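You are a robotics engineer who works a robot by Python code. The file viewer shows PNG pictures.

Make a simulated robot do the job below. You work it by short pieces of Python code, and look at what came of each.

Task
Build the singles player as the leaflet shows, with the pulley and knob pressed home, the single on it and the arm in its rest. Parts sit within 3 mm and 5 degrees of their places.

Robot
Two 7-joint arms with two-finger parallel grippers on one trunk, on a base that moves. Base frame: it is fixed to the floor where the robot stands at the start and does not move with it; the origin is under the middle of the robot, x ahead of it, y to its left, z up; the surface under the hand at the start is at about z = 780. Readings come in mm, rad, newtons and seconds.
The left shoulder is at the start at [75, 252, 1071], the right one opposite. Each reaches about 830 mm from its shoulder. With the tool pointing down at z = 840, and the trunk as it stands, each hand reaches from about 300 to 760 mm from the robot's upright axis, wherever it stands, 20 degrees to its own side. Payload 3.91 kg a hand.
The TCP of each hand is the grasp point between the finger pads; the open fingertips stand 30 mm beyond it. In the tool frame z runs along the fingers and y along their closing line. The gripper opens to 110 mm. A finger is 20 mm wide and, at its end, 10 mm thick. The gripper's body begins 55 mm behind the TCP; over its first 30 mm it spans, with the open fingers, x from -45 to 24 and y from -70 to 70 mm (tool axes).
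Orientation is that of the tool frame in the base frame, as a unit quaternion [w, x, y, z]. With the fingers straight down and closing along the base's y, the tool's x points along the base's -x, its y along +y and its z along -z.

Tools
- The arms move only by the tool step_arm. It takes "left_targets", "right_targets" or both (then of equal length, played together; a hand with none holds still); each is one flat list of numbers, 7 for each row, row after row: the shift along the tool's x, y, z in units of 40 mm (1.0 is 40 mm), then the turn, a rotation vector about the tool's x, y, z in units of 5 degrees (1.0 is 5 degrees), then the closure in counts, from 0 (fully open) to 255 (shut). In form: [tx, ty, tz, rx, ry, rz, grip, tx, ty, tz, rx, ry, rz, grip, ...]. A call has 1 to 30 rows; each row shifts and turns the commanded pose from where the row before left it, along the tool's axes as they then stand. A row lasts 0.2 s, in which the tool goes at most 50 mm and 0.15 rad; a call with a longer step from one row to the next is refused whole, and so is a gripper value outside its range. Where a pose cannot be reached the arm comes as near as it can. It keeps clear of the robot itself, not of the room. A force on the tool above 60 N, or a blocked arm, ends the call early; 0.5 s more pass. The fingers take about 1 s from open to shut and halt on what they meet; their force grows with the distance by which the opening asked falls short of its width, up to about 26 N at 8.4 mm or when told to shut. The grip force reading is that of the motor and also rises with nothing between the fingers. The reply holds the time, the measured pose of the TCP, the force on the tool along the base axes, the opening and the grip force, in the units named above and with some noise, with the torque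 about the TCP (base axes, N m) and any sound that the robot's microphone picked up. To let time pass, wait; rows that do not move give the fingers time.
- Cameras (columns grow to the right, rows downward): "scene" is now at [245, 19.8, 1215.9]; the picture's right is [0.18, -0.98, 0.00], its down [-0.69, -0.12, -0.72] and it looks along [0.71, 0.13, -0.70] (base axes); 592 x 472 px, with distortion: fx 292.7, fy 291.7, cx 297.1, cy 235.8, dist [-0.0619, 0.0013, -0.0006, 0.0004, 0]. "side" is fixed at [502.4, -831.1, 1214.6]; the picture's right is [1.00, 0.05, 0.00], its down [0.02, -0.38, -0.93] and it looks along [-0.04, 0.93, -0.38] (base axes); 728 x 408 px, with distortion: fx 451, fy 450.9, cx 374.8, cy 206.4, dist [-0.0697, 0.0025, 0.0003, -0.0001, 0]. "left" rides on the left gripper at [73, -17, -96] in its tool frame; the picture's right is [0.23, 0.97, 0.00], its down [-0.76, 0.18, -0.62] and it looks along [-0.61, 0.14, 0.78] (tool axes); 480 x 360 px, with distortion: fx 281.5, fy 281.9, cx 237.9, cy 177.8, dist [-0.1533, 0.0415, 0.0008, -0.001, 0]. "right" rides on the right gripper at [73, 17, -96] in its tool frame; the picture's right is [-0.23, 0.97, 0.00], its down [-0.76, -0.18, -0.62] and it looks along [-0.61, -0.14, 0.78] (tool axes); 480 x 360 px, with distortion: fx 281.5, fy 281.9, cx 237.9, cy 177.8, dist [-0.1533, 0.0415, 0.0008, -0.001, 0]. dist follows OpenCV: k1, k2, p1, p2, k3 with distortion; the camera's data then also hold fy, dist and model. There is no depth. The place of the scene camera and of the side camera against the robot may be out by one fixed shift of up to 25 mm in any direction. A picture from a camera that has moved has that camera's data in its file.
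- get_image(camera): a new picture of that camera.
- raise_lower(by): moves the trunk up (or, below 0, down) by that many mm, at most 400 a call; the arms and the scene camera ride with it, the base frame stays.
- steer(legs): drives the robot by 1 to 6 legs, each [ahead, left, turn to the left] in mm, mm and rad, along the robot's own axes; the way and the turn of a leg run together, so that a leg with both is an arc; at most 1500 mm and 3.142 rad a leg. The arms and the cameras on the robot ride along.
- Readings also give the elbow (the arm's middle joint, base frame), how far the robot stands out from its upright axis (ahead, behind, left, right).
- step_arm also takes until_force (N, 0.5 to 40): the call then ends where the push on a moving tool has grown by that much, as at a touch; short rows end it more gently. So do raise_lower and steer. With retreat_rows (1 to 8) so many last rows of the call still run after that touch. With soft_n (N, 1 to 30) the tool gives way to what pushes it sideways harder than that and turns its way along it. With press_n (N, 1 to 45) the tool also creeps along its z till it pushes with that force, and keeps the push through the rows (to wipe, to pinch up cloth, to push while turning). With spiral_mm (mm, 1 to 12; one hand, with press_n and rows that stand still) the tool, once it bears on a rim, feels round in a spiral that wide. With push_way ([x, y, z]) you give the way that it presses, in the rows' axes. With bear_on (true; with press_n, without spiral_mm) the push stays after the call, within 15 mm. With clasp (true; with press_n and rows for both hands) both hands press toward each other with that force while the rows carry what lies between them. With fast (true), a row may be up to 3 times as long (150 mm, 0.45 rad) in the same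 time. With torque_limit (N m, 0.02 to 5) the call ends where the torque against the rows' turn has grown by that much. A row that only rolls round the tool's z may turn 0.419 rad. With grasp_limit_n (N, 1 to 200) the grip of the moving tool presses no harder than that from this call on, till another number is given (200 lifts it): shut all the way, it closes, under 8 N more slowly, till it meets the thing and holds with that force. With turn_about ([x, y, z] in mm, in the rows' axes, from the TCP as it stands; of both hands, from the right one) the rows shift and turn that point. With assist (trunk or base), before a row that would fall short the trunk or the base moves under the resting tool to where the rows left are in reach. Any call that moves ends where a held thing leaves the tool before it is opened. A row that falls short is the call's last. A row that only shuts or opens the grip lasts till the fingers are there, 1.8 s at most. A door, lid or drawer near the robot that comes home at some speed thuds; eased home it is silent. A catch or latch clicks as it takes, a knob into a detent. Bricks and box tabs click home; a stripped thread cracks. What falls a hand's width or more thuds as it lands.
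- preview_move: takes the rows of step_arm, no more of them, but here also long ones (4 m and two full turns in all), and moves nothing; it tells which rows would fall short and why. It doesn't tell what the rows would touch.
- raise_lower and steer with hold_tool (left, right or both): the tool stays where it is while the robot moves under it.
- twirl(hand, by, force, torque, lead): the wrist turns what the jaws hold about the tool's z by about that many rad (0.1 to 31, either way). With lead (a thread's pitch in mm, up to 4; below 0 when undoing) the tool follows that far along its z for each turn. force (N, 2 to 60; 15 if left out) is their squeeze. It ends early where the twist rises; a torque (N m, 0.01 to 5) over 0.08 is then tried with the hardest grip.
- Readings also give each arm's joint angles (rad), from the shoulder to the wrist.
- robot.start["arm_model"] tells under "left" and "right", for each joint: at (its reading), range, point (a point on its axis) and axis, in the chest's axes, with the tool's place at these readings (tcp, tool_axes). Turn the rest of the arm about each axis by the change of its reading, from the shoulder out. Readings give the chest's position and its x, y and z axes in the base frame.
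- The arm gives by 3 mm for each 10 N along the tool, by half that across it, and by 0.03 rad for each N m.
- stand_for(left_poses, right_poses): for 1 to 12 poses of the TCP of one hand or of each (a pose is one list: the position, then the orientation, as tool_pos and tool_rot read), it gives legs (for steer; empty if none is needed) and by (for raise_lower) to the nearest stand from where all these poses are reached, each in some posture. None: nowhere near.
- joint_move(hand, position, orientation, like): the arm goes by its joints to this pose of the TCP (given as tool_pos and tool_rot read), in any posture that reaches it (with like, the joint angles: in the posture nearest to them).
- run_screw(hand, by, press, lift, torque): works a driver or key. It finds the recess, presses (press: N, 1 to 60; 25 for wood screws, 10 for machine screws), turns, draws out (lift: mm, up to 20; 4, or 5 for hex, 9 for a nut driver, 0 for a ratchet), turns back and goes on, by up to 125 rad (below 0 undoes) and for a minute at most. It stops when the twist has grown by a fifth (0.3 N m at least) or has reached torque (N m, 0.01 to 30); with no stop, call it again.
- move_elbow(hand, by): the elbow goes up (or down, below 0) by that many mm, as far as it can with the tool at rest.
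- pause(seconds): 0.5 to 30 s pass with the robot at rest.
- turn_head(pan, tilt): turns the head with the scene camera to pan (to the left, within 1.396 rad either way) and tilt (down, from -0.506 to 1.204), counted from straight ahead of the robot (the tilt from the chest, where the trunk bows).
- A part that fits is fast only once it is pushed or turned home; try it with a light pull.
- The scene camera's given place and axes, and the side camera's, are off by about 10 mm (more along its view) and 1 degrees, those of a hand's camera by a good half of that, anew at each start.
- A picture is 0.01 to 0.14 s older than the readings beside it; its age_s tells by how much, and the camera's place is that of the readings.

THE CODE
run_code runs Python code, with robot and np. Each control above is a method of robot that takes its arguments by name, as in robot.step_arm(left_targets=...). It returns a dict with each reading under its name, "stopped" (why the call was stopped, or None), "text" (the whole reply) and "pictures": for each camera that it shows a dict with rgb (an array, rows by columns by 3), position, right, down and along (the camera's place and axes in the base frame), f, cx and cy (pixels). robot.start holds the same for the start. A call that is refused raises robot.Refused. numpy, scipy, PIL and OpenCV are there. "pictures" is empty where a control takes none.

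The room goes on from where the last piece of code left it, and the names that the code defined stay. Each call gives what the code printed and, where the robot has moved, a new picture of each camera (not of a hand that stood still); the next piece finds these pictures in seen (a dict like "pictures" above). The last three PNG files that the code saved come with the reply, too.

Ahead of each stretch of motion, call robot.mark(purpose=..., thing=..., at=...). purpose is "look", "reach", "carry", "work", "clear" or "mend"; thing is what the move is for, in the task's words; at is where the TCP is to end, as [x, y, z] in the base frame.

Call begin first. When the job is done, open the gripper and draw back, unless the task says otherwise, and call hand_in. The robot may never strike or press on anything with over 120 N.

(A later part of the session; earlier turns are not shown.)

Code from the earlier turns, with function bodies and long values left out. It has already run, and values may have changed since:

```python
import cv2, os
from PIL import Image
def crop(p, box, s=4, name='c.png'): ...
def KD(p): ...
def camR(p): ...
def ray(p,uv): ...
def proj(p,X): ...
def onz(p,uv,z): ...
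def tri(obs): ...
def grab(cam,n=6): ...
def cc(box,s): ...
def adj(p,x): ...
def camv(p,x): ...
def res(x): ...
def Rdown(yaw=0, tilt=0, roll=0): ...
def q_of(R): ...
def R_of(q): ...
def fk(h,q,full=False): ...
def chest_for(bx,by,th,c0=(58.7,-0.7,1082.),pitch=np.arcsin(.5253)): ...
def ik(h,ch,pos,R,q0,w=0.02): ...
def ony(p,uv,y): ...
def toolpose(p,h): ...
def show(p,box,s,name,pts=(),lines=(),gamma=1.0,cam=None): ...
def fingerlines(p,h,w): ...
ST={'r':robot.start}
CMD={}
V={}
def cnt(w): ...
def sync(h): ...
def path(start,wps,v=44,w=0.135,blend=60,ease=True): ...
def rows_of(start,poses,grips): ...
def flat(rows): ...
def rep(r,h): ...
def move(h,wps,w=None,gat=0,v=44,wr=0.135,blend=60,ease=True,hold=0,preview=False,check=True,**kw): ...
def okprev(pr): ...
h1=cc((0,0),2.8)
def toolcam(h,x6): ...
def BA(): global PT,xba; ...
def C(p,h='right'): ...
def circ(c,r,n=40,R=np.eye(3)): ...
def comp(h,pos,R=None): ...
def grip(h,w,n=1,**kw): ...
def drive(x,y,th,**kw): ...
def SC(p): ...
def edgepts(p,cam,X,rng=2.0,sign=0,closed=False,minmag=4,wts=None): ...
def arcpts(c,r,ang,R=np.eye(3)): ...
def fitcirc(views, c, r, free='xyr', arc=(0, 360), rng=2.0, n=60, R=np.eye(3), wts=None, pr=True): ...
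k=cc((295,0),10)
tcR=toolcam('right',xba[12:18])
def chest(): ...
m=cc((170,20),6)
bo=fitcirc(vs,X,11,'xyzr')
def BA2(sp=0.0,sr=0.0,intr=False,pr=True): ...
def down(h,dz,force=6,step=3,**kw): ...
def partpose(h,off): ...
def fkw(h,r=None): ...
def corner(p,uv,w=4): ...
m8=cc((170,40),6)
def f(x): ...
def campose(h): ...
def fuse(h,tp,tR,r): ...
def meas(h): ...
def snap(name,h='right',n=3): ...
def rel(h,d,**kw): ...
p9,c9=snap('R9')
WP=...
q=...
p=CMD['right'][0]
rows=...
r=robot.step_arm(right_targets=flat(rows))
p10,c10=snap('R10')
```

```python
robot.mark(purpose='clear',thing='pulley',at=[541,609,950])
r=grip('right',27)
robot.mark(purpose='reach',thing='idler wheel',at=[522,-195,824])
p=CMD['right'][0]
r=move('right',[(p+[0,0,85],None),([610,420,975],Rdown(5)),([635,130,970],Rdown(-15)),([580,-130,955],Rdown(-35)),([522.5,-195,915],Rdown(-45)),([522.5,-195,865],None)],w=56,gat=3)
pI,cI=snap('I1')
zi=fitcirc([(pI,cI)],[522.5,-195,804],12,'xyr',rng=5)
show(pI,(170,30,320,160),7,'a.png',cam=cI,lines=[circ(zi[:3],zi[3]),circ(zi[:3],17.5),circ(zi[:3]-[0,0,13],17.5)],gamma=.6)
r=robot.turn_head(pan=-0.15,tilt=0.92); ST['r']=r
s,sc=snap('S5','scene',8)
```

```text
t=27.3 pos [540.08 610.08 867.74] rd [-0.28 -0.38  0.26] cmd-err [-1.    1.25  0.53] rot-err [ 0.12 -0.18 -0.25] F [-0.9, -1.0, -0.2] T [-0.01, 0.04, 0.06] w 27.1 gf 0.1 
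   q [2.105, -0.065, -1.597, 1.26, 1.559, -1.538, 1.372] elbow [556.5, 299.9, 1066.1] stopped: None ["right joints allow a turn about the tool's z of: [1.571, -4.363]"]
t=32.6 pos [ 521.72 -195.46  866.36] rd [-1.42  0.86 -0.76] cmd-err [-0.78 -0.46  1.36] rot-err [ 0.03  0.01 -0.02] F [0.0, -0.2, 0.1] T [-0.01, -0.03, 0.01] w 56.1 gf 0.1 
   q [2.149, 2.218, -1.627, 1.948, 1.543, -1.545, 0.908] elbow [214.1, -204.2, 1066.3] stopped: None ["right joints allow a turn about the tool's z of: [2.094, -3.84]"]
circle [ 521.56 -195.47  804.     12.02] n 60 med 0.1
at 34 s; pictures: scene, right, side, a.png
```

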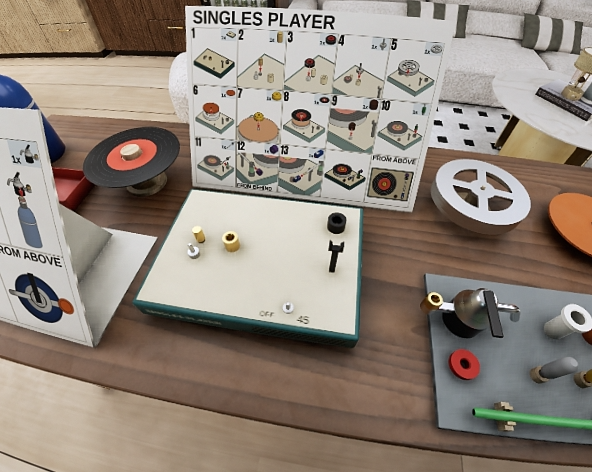

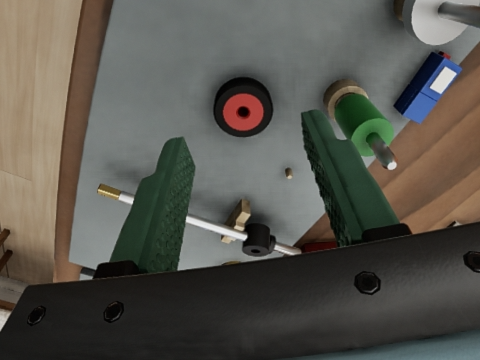

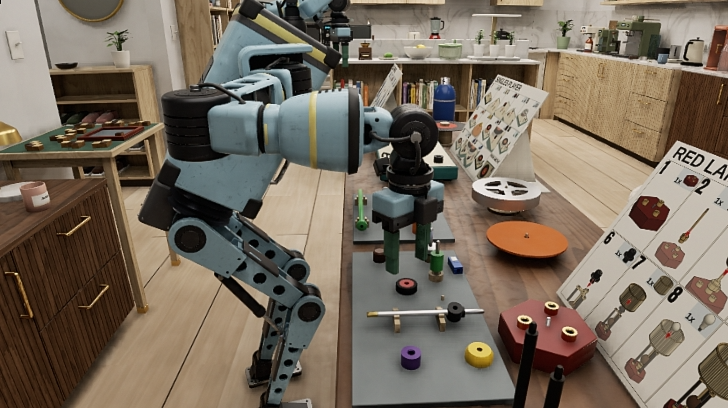

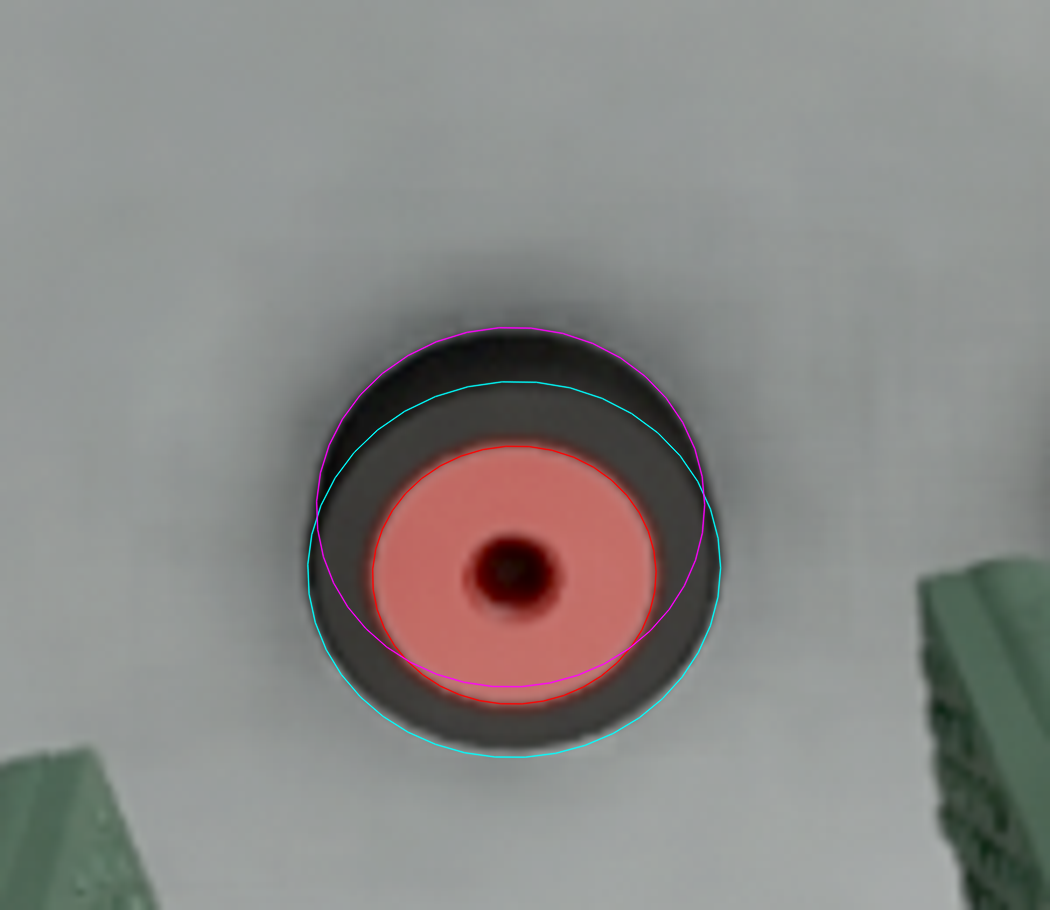

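```python
src=np.float32([[186,6],[463,5],[412,211],[192,187]])
Hm=cv2.getPerspectiveTransform(src,np.float32([[0,0],[1800,0],[1800,1250],[0,1250]]))
W=cv2.warpPerspective(V['S5']['rgb'],Hm,(1800,1250),flags=cv2.INTER_LANCZOS4)
Image.fromarray(W[100:880,:1120]).save('a.png'); Image.fromarray(W[100:880,700:]).save('b.png'); Image.fromarray(W[820:,:]).resize((1500,358)).save('c.png')
```

```text
at 34 s; pictures: a.png, b.png, c.png
```

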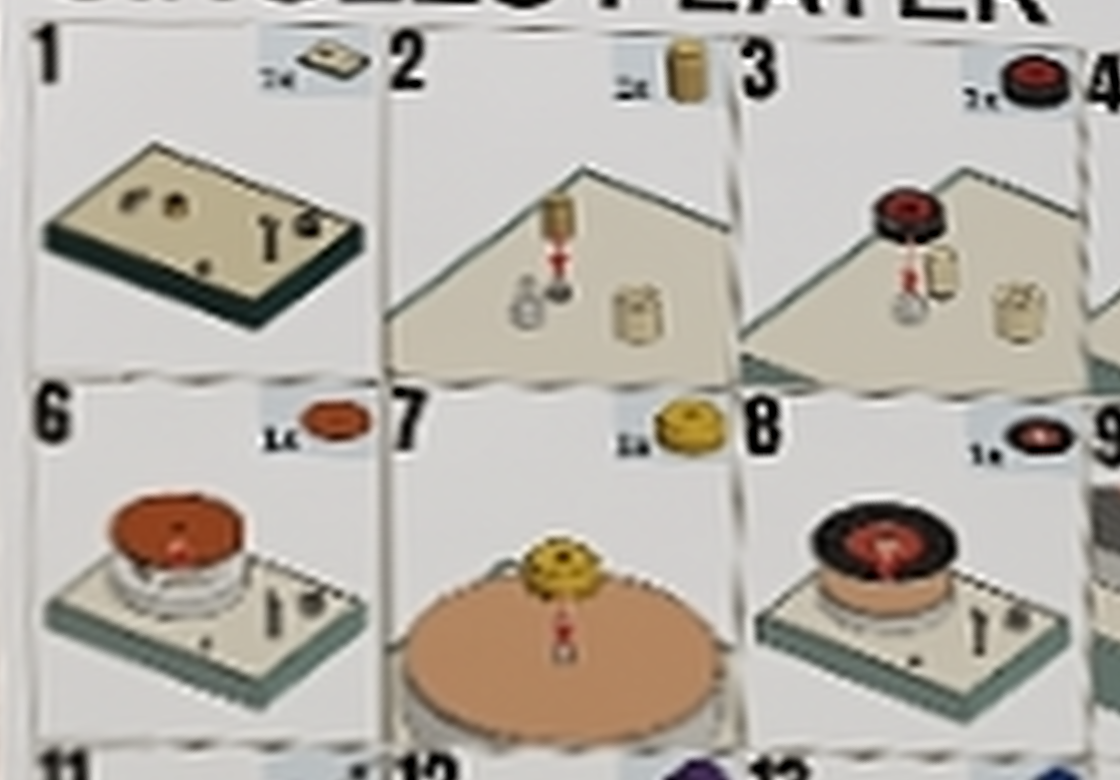

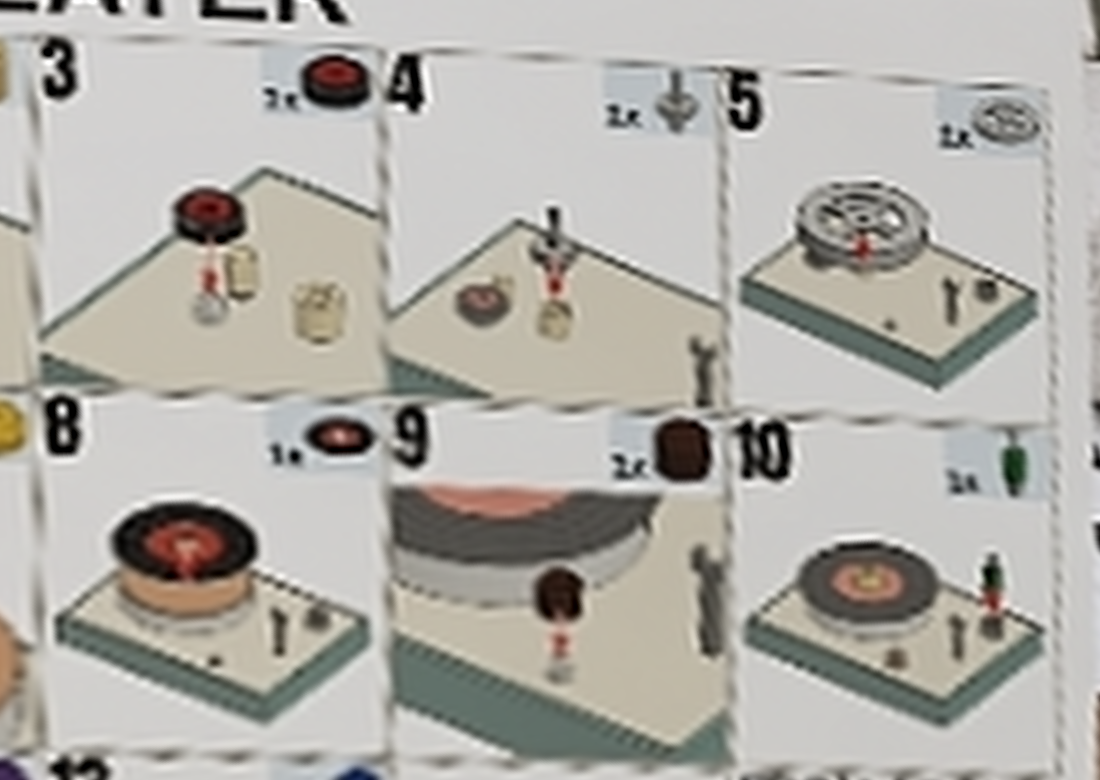

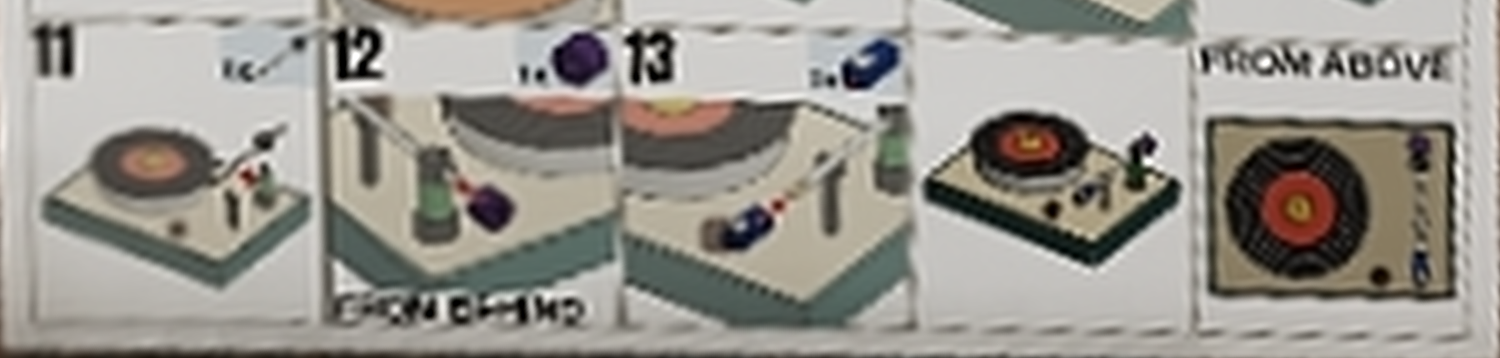

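```python
r=move('right',[comp('right',[521.9,-195.4,848],Rdown(-28)),comp('right',[521.9,-195.4,823.5],Rdown(-28))],w=47,v=15,blend=0)
pI2,cI2=snap('I2'); zi=fitcirc([(pI2,cI2)],[522.5,-195,804],12,'xyr',rng=4)
r=grip('right',0)
pI3,cI3=snap('I3')
zt=fitcirc([(pI3,tcR)],[0,0,19.5],12.02,'xyz',rng=4)
show(pI3,(170,70,320,200),7,'a.png',cam=tcR,lines=[circ(zt[:3],zt[3]),circ(zt[:3],17.3),circ(zt[:3]+[0,0,13],17.3)],gamma=.6)
```

```text
t=35.8 pos [ 520.9  -195.12  823.36] rd [-0.8  -0.58  0.54] cmd-err [-1.75 -0.3   1.14] rot-err [ 0.1  -0.04 -0.04] F [-0.6, 0.3, 0.7] T [0.0, 0.0, 0.01] w 46.8 gf 0.0 
   q [2.147, 2.211, -1.756, 1.937, 1.499, -1.419, 0.613] elbow [214.9, -205.2, 1061.0] stopped: None ["right joints allow a turn about the tool's z of: [2.443, -3.491]"]
circle [ 521.87 -195.9   804.     10.98] n 8 med 0.09
t=36.6 pos [ 520.87 -194.97  823.15] rd [-0.77 -0.53  0.55] cmd-err [-1.78 -0.15  0.93] rot-err [ 0.09 -0.04 -0.04] F [-0.2, -0.2, 0.3] T [-0.04, -0.01, 0.01] w 0.2 gf 18.8 
   q [2.145, 2.211, -1.756, 1.937, 1.499, -1.417, 0.613] elbow [214.9, -205.2, 1061.0] stopped: None ["right joints allow a turn about the tool's z of: [2.443, -3.491]"]
circle [ 1.71 -0.01 18.65 12.02] n 19 med 0.19
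at 37 s; pictures: scene, right, side, a.png
```

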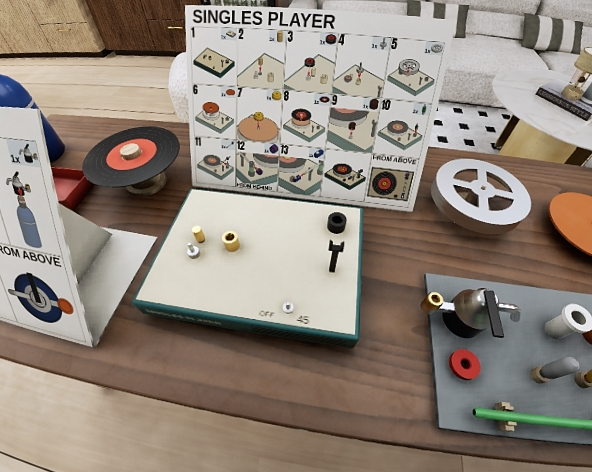

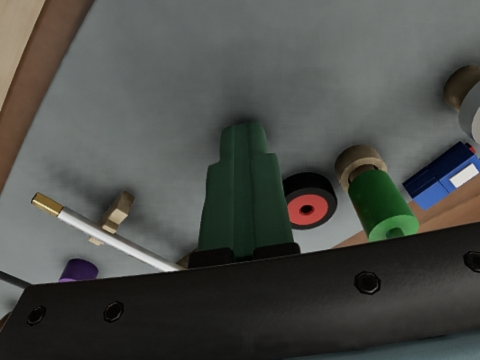

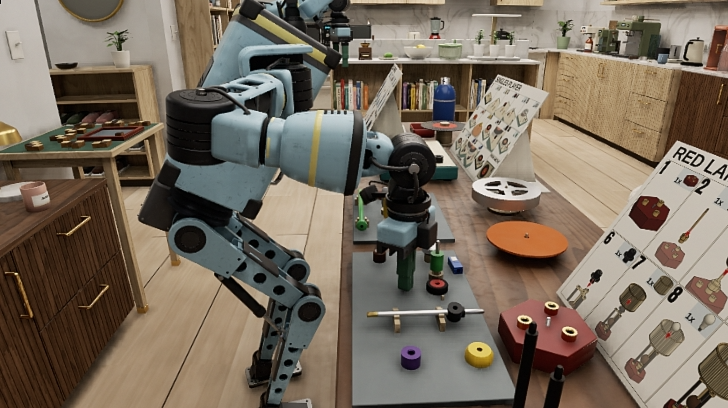

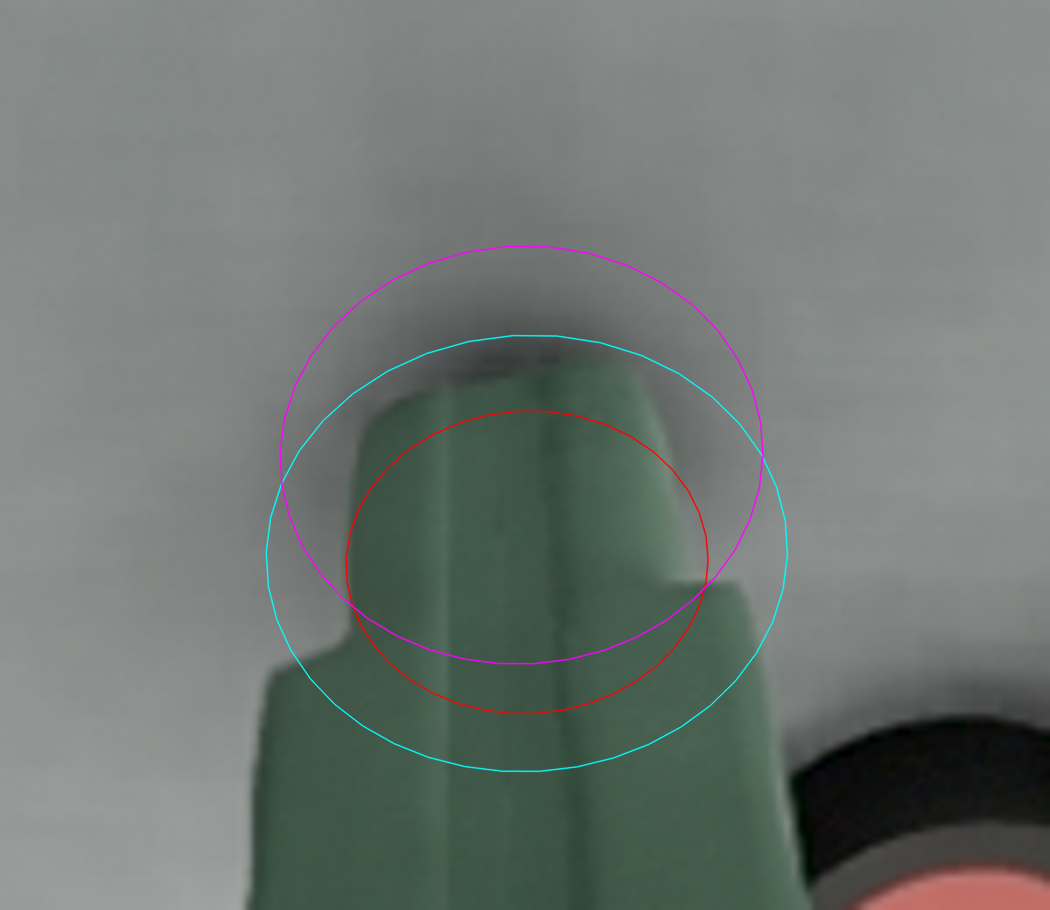

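```python
show(pI2,(0,0,480,300),2.8,'a.png',gamma=.7)
z2=fitcirc([(pI3,cI3)],onz(cI3,(307,210),804),12,'xyr',rng=4)
z2=fitcirc([(pI3,cI3)],z2[:3],12.02,'xyz',rng=4)
show(pI3,(260,120,480,270),6,'b.png',cam=cI3,lines=[circ(z2[:3],z2[3]),circ([572.3,-157.3,846],11),circ([572.3,-157.3,791],13)],gamma=.7)
d_,dc=snap('D2','side'); crop(d_,(370,225,490,325),10,'c.png')
print(r['text'])
```

```text
circle [ 572.69 -193.63  804.     12.13] n 51 med 0.1
circle [ 571.69 -193.24  804.99   12.02] n 51 med 0.11
time_s: 36.6
left_tool_pos: [286.9, 876.0, 1084.1]
left_tool_rot: [0.0, -0.194, 0.981, 0.0]
left_ft_force: [-0.3, 0.6, 0.2]
left_mean force: [0.07, 0.15, 0.0]
left_ft_torque: [-0.02, -0.01, -0.02]
left_width: 110.2
left_grip_force: 0.1
left_joint angles: [0.592, 2.0, 0.307, 1.957, 2.103, -1.703, 0.482]
left_elbow: [-16.8, 877.7, 1218.2]
right_tool_pos: [520.1, -195.5, 823.7]
right_tool_rot: [0.0, 0.242, 0.97, 0.001]
right_ft_force: [-0.2, -0.2, 0.3]
right_mean force: [-0.1, 0.08, 0.24]
right_ft_torque: [-0.04, -0.01, 0.01]
right_width: 0.2
right_grip_force: 18.8
right_joint angles: [2.145, 2.211, -1.756, 1.937, 1.499, -1.417, 0.613]
right_elbow: [214.9, -205.2, 1061.0]
right joints allow a turn about the tool's z of: [2.443, -3.491]
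trunk travel left (down, up): [-336.0, 179.0]
robot x, y, heading: [107.0, 329.1, 0.388]
stands out: [429.0, 310.0, 629.0, 699.0]
chest position: [157.8, 354.2, 1081.9]
chest axes: [[0.7866, 0.3242, -0.5255], [-0.381, 0.9246, 0.0], [0.4859, 0.2003, 0.8508]]
head pan, tilt: [-0.148, 0.92]
at 37 s; pictures: a.png, b.png, c.png
```

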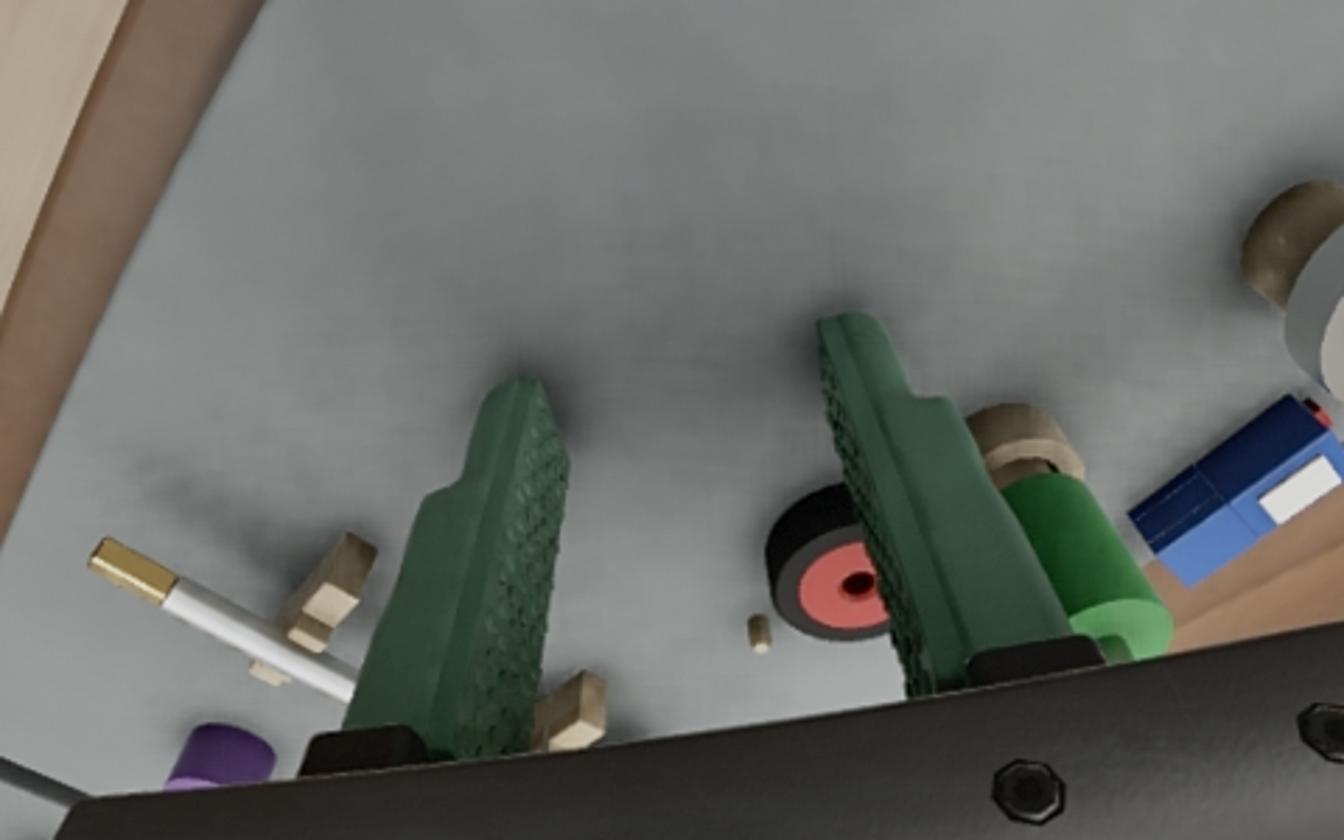

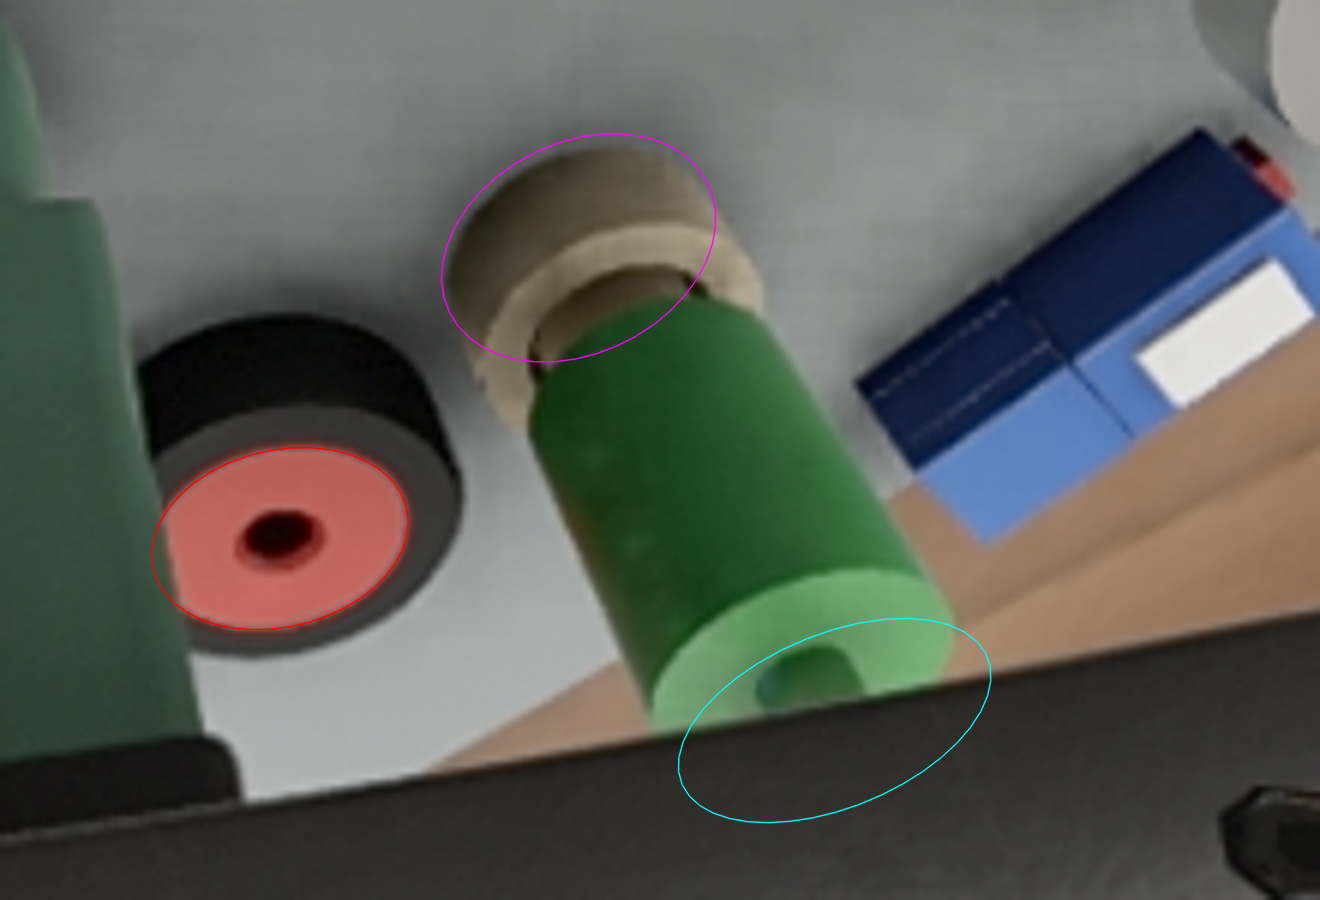

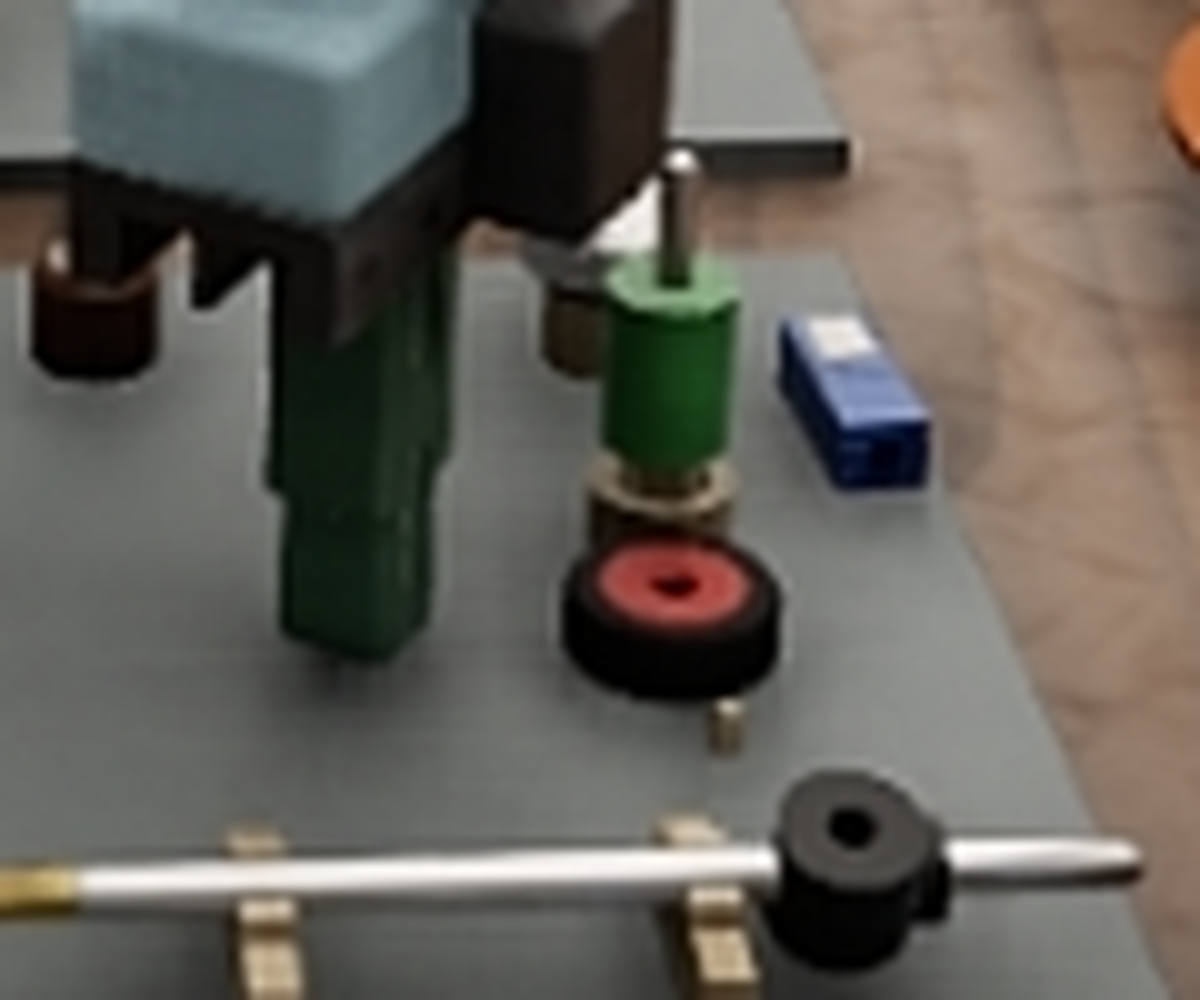

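```python
robot.mark(purpose='mend',thing='idler wheel',at=[572.5,-193.6,823.5])
r=move('right',[([524,-201,856],Rdown(-76)),([572.5,-193.6,850],Rdown(-88))],w=48,gat=5,blend=15)
pI4,cI4=snap('I4'); zi=fitcirc([(pI4,cI4)],[572.5,-193.6,804],12,'xyr',rng=4)
show(pI4,(120,0,380,220),5,'a.png',cam=cI4,lines=[circ(zi[:3],zi[3])],gamma=.7)
```

```text
t=39.0 pos [ 572.14 -193.77  850.25] rd [ 0.16  0.97 -0.55] cmd-err [-0.36 -0.17  0.25] rot-err [ 0.09  0.12 -0.04] F [0.9, -0.1, 0.1] T [-0.03, 0.04, -0.01] w 48.0 gf 0.1 
   q [2.162, 2.065, -1.679, 1.812, 1.538, -1.504, 1.677] elbow [264.5, -205.6, 1062.2] stopped: None ["right joints allow a turn about the tool's z of: [1.222, -4.538]"]
circle [ 573.33 -192.77  804.     11.98] n 50 med 0.1
at 39 s; pictures: scene, right, side, a.png
```

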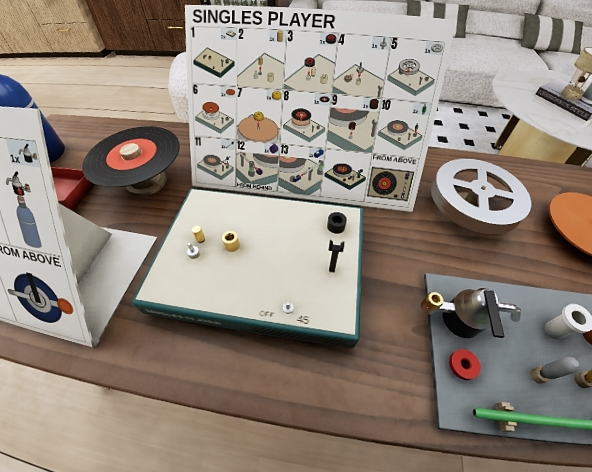

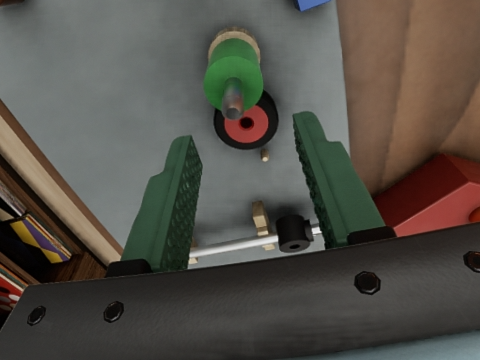

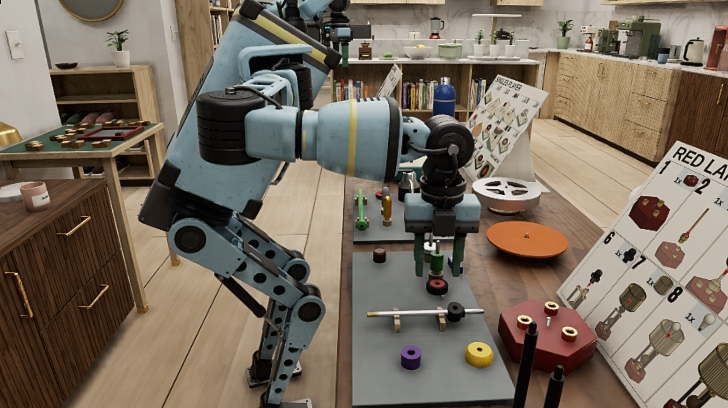

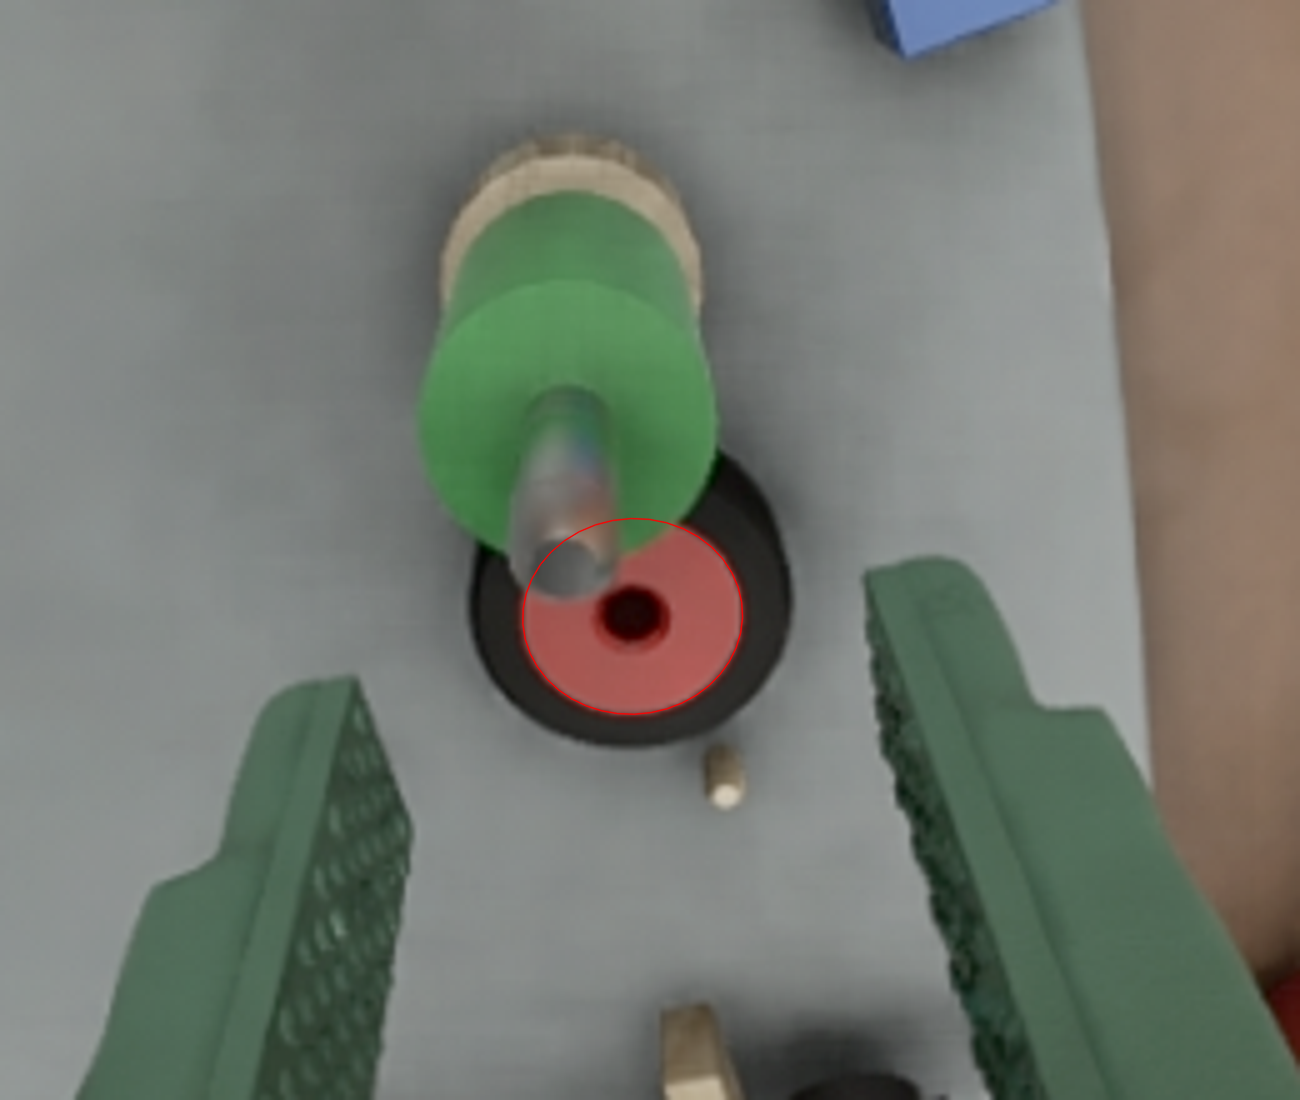

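```python
robot.mark(purpose='reach',thing='idler wheel',at=[573,-193,823.5])
r=move('right',[comp('right',[573.1,-193.1,823.5],Rdown(-88))],v=14)
pI5,cI5=snap('I5')
def colat(p,cam,X,k=1):
    u,v=np.round(proj(cam,X)).astype(int); return p['rgb'][v-k:v+k+1,u-k:u+k+1].reshape(-1,3).mean(0)
cols=[colat(pI5,cI5,[573.1+dx,-193.1+dy,804]) for dx,dy in ((8,0),(-8,0),(6,-6),(6,6))]; print(cols)
if any(c_[0]>1.4*c_[1] and c_[0]>80 for c_ in cols):
    r=grip('right',0)
```

```text
t=39.8 pos [ 570.79 -193.78  824.22] rd [ 0.31  0.28 -0.22] cmd-err [-2.67 -0.85  0.97] rot-err [ 0.19  0.22 -0.02] F [-0.3, 0.1, 0.2] T [-0.03, 0.0, 0.01] w 48.0 gf 0.1 
   q [2.147, 2.059, -1.751, 1.805, 1.525, -1.419, 1.677] elbow [268.0, -208.8, 1063.6] stopped: None ["right joints allow a turn about the tool's z of: [1.222, -4.538]"]
[array([126.89,  48.78,  45.22]), array([117.78, 111.89, 101.33]), array([138.89,  55.33,  50.78]), array([36.89, 84.22, 35.89])]
t=40.4 pos [ 571.23 -194.82  824.87] rd [-0.93  0.92 -0.27] cmd-err [-2.23 -1.89  1.62] rot-err [-0.12  0.05 -0.02] F [-0.2, -1.1, -0.7] T [-0.03, -0.03, -0.01] w 34.4 gf 25.6 
   q [2.178, 2.063, -1.766, 1.805, 1.508, -1.433, 1.677] elbow [264.5, -209.5, 1055.9] stopped: None ["right joints allow a turn about the tool's z of: [1.222, -4.538]"]
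at 40 s; pictures: scene, right, side
```

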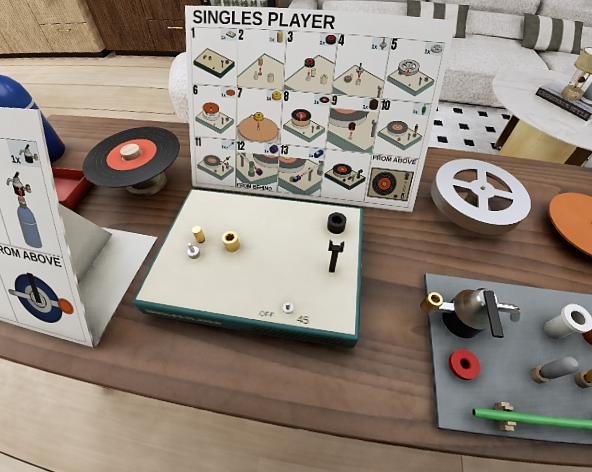

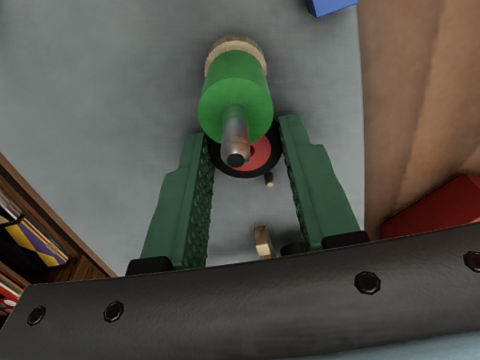

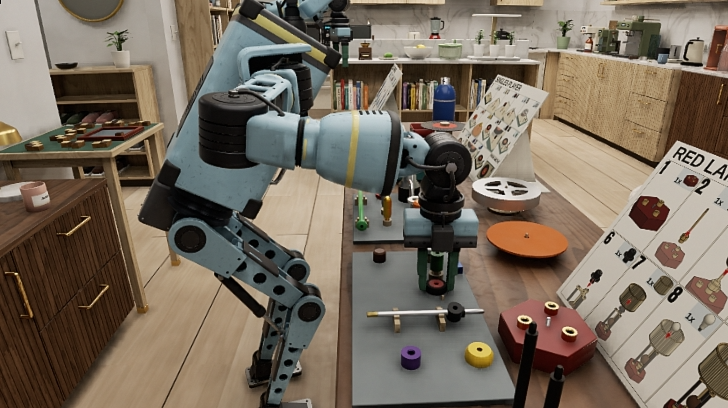

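```python
ZB=851.
for n,uv in (('R5',k(961,270)),('R6',h1(856,233)),('R7',m(459,340)),('R8',m8(457,298)),('R9',m8(479,410))):
    cm=C(V[n]); b_=fitcirc([(V[n],cm)],[544,559.7,ZB],11,'xyr',pr=False)
    print(n,b_,[ (onz(cm,uv,z)-b_[:3]) for z in (855,857)])
robot.mark(purpose='carry',thing='idler wheel',at=[515,606.4,872])
p=CMD['right'][0]
r=move('right',[(p+[-2,-6,125],None),([635,130,970],Rdown(-30)),([605,420,970],Rdown(-5)),([517,602,945],Rdown(3)),([515,606.4,898],None)],blend=[45,100,100,35])
pI6,cI6=snap('I6')
zt=fitcirc([(pI6,tcR)],[0,0,20],12.02,'xyz',rng=4); zt=fitcirc([(pI6,tcR)],[zt[0],zt[1],20.3],12.02,'xyr',rng=3)
b_=fitcirc([(pI6,cI6)],[544,559.7,ZB],11,'xyr',rng=4)
show(pI6,(100,60,340,240),5,'a.png',cam=cI6,lines=[circ(b_[:3],b_[3])],gamma=.7)
```

```text
R5 [544.3  559.96 851.    11.09] [array([-28.99,  47.49,   4.  ]), array([-29.45,  46.49,   6.  ])]
R6 [543.55 559.45 851.    11.04] [array([-28.9 ,  47.04,   4.  ]), array([-29.64,  46.54,   6.  ])]
R7 [544.41 559.51 851.    10.94] [array([-28.61,  46.97,   4.  ]), array([-29.28,  46.81,   6.  ])]
R8 [544.4  560.01 851.    11.01] [array([-29.1,  47.2,   4. ]), array([-29.87,  47.01,   6.  ])]
R9 [543.69 559.38 851.    10.95] [array([-28.5 ,  47.31,   4.  ]), array([-29.42,  47.08,   6.  ])]
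t=45.9 pos [513.13 607.43 898.5 ] rd [-0.33 -0.63  0.1 ] cmd-err [-1.87  1.03  0.5 ] rot-err [0.1  0.03 0.06] F [-0.1, 0.7, 0.4] T [0.0, -0.02, 0.0] w 34.4 gf 25.7 
   q [2.108, -0.07, -1.508, 1.34, 1.545, -1.628, 1.747] elbow [552.3, 303.1, 1069.9] stopped: None ["right joints allow a turn about the tool's z of: [1.222, -4.712]"]
circle [ 0.36 -0.02 20.93 12.02] n 60 med 0.09
circle [ 0.77  0.05 20.3  11.95] n 60 med 0.1
circle [544.91 559.46 851.    11.77] n 28 med 0.25
at 46 s; pictures: scene, right, side, a.png
```

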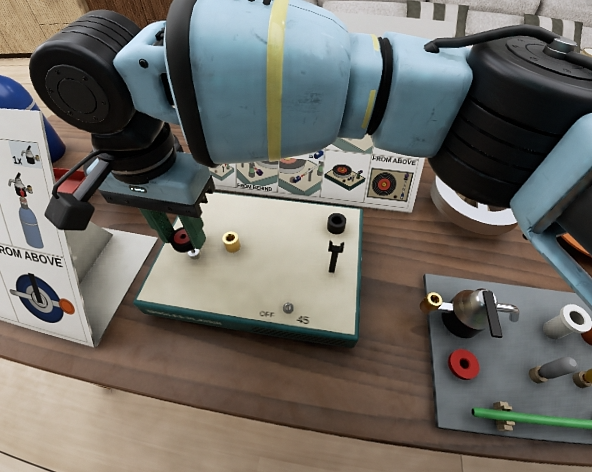

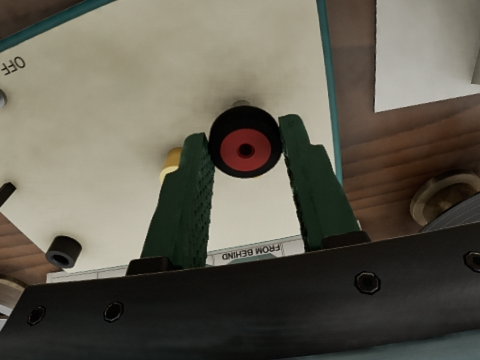

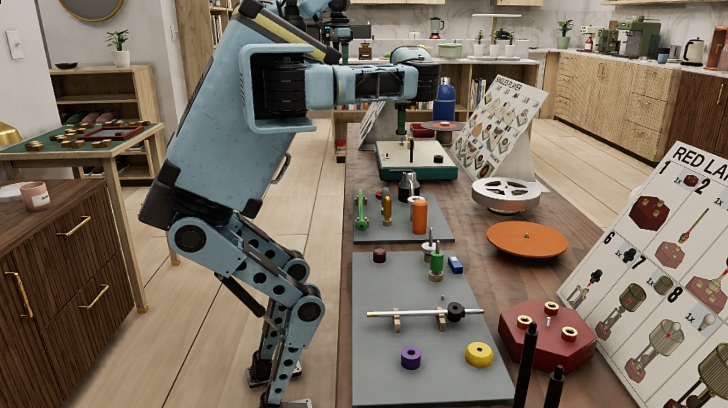

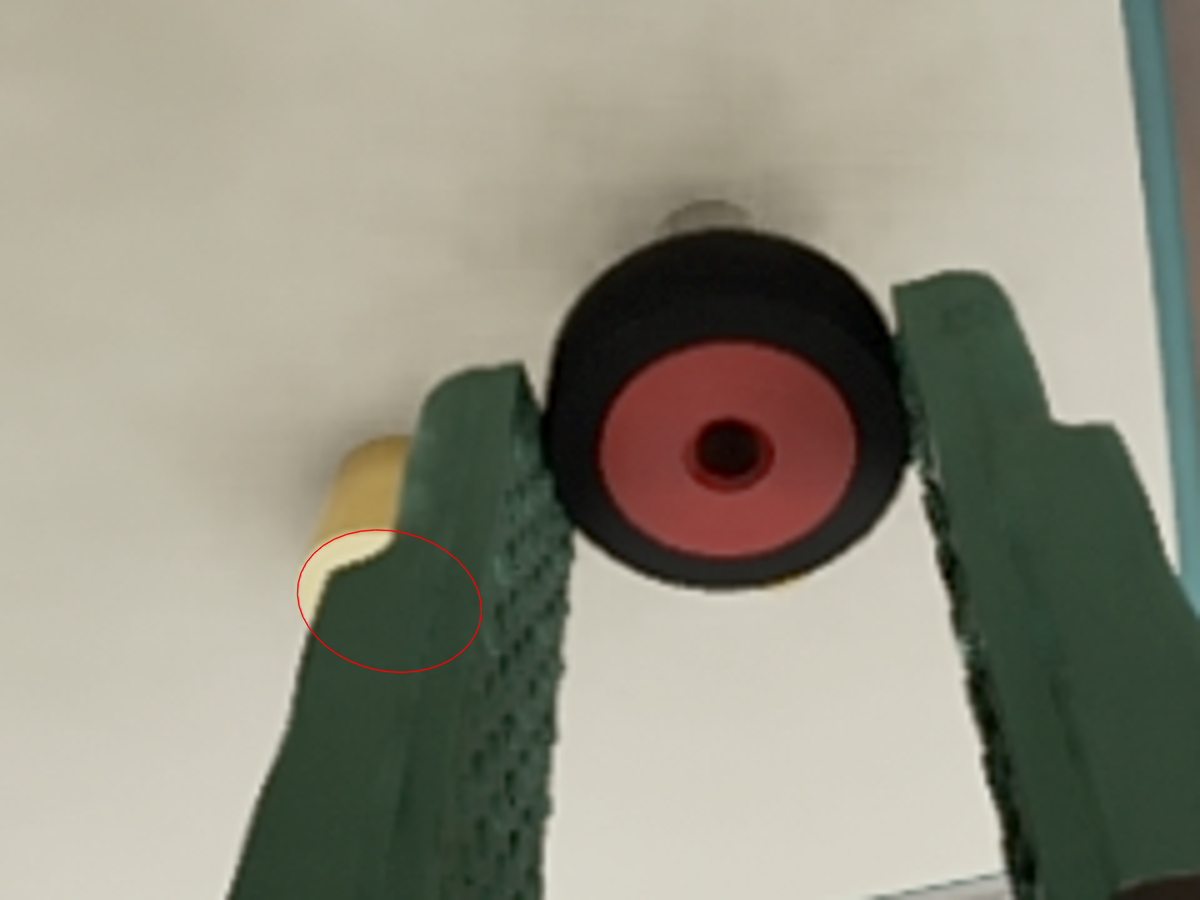

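```python
for n in ('R7','R8','R9'): fitcirc([(V[n],C(V[n]))],[515.1,606.7,831],9.2,'xyr',arc=(-70,70))
ic=fitcirc([(pI6,cI6)],[515.1,606.7,831],9.2,'xy',arc=(-42,42))
b_=fitcirc([(pI6,cI6)],[544,559.7,ZB],11,'xy',arc=(10,95))
offI=np.array([0.5,0,33.7]); print(partpose('right',offI))
show(pI6,(140,80,290,200),8,'a.png',cam=cI6,lines=[circ([544,559.7,ZB],11),circ([515.1,606.7,831],9.2),circ([541.2,608.9,855],6.5)],gamma=.9)
```

```text
circle [512.1  606.59 831.     6.64] n 49 med 0.19
circle [515.82 607.83 831.    10.48] n 56 med 0.4
circle [514.53 606.56 831.     7.79] n 58 med 0.1
circle [516.36 606.34 831.     9.2 ] n 58 med 0.3
circle [544.21 558.95 851.    11.  ] n 60 med 0.1
[512.62 607.46 864.8 ]
at 46 s; pictures: a.png
```

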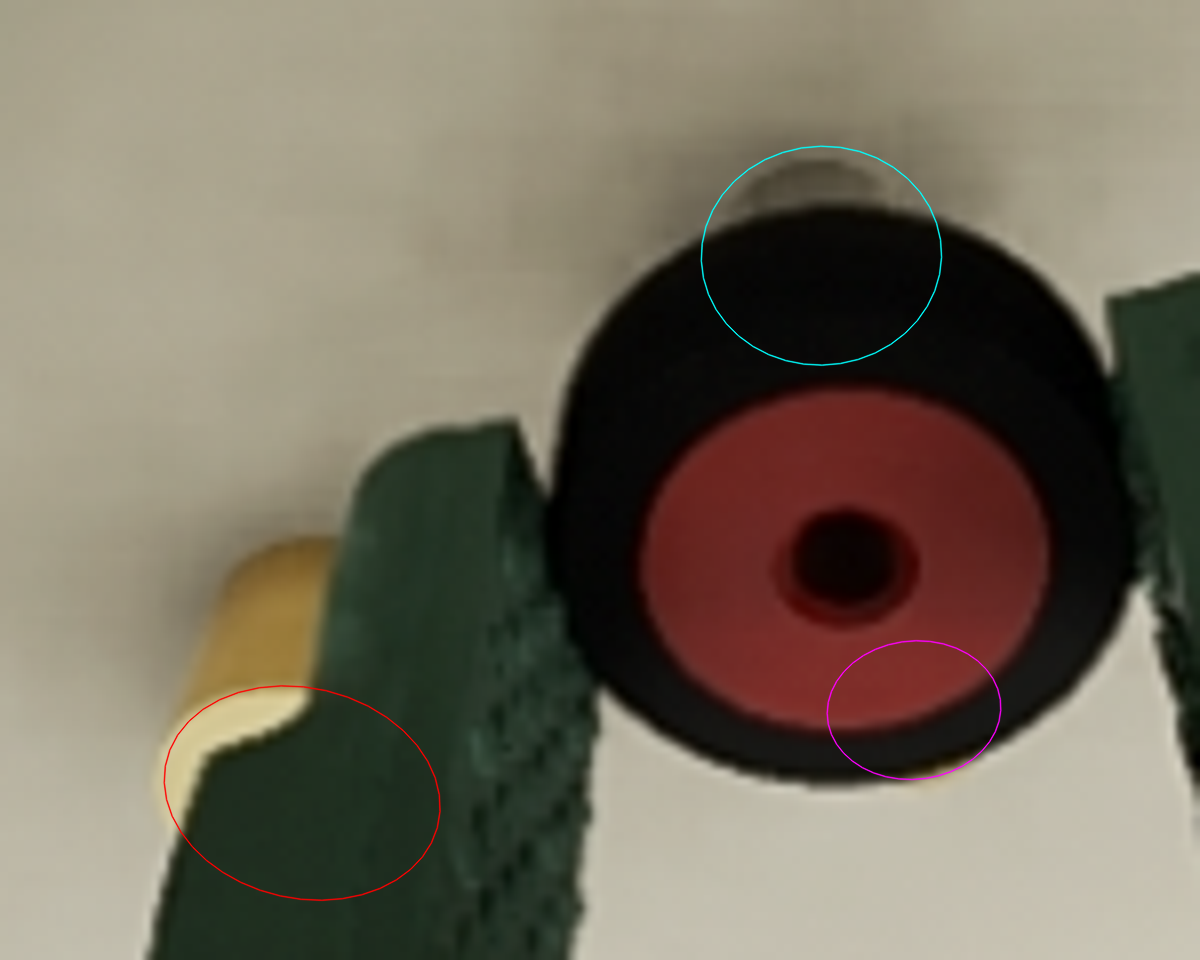

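```python
def lower(h,dxy,dz,first=4,force=4,v=3,**kw):
    p=CMD[h][0]; return move(h,[(p+[dxy[0],dxy[1],-first],None),(p+[dxy[0],dxy[1],-dz],None)],v=v,ease=False,blend=0,until_force=force,**kw)
r=lower('right',[2.6,-1.4],31)
pI7,cI7=snap('I7'); show(pI7,(100,60,340,240),5,'a.png',gamma=.7)
```

```text
t=47.8 pos [516.85 605.22 885.91] rd [-0.25 -0.12 -0.01] cmd-err [-0.75  0.22 18.91] rot-err [0.11 0.13 0.04] F [-0.8, 0.3, 0.6] T [0.03, 0.0, 0.03] w 34.4 gf 26.1 
   q [2.087, -0.061, -1.517, 1.34, 1.527, -1.614, 1.738] elbow [555.0, 296.7, 1063.4] stopped: stopped in row 7 (right hand): the force on the tool changed by as much as was asked; the commanded pose now lies on the row's line, as far along as the tool got ["right joints allow a turn about the tool's z of: [1.222, -4.712]", "stopped in row 7 (right hand): the force on the tool changed by as much as was asked; the commanded pose now lies on the row's line, as far along as the tool got"]
at 48 s; pictures: scene, right, side, a.png
```

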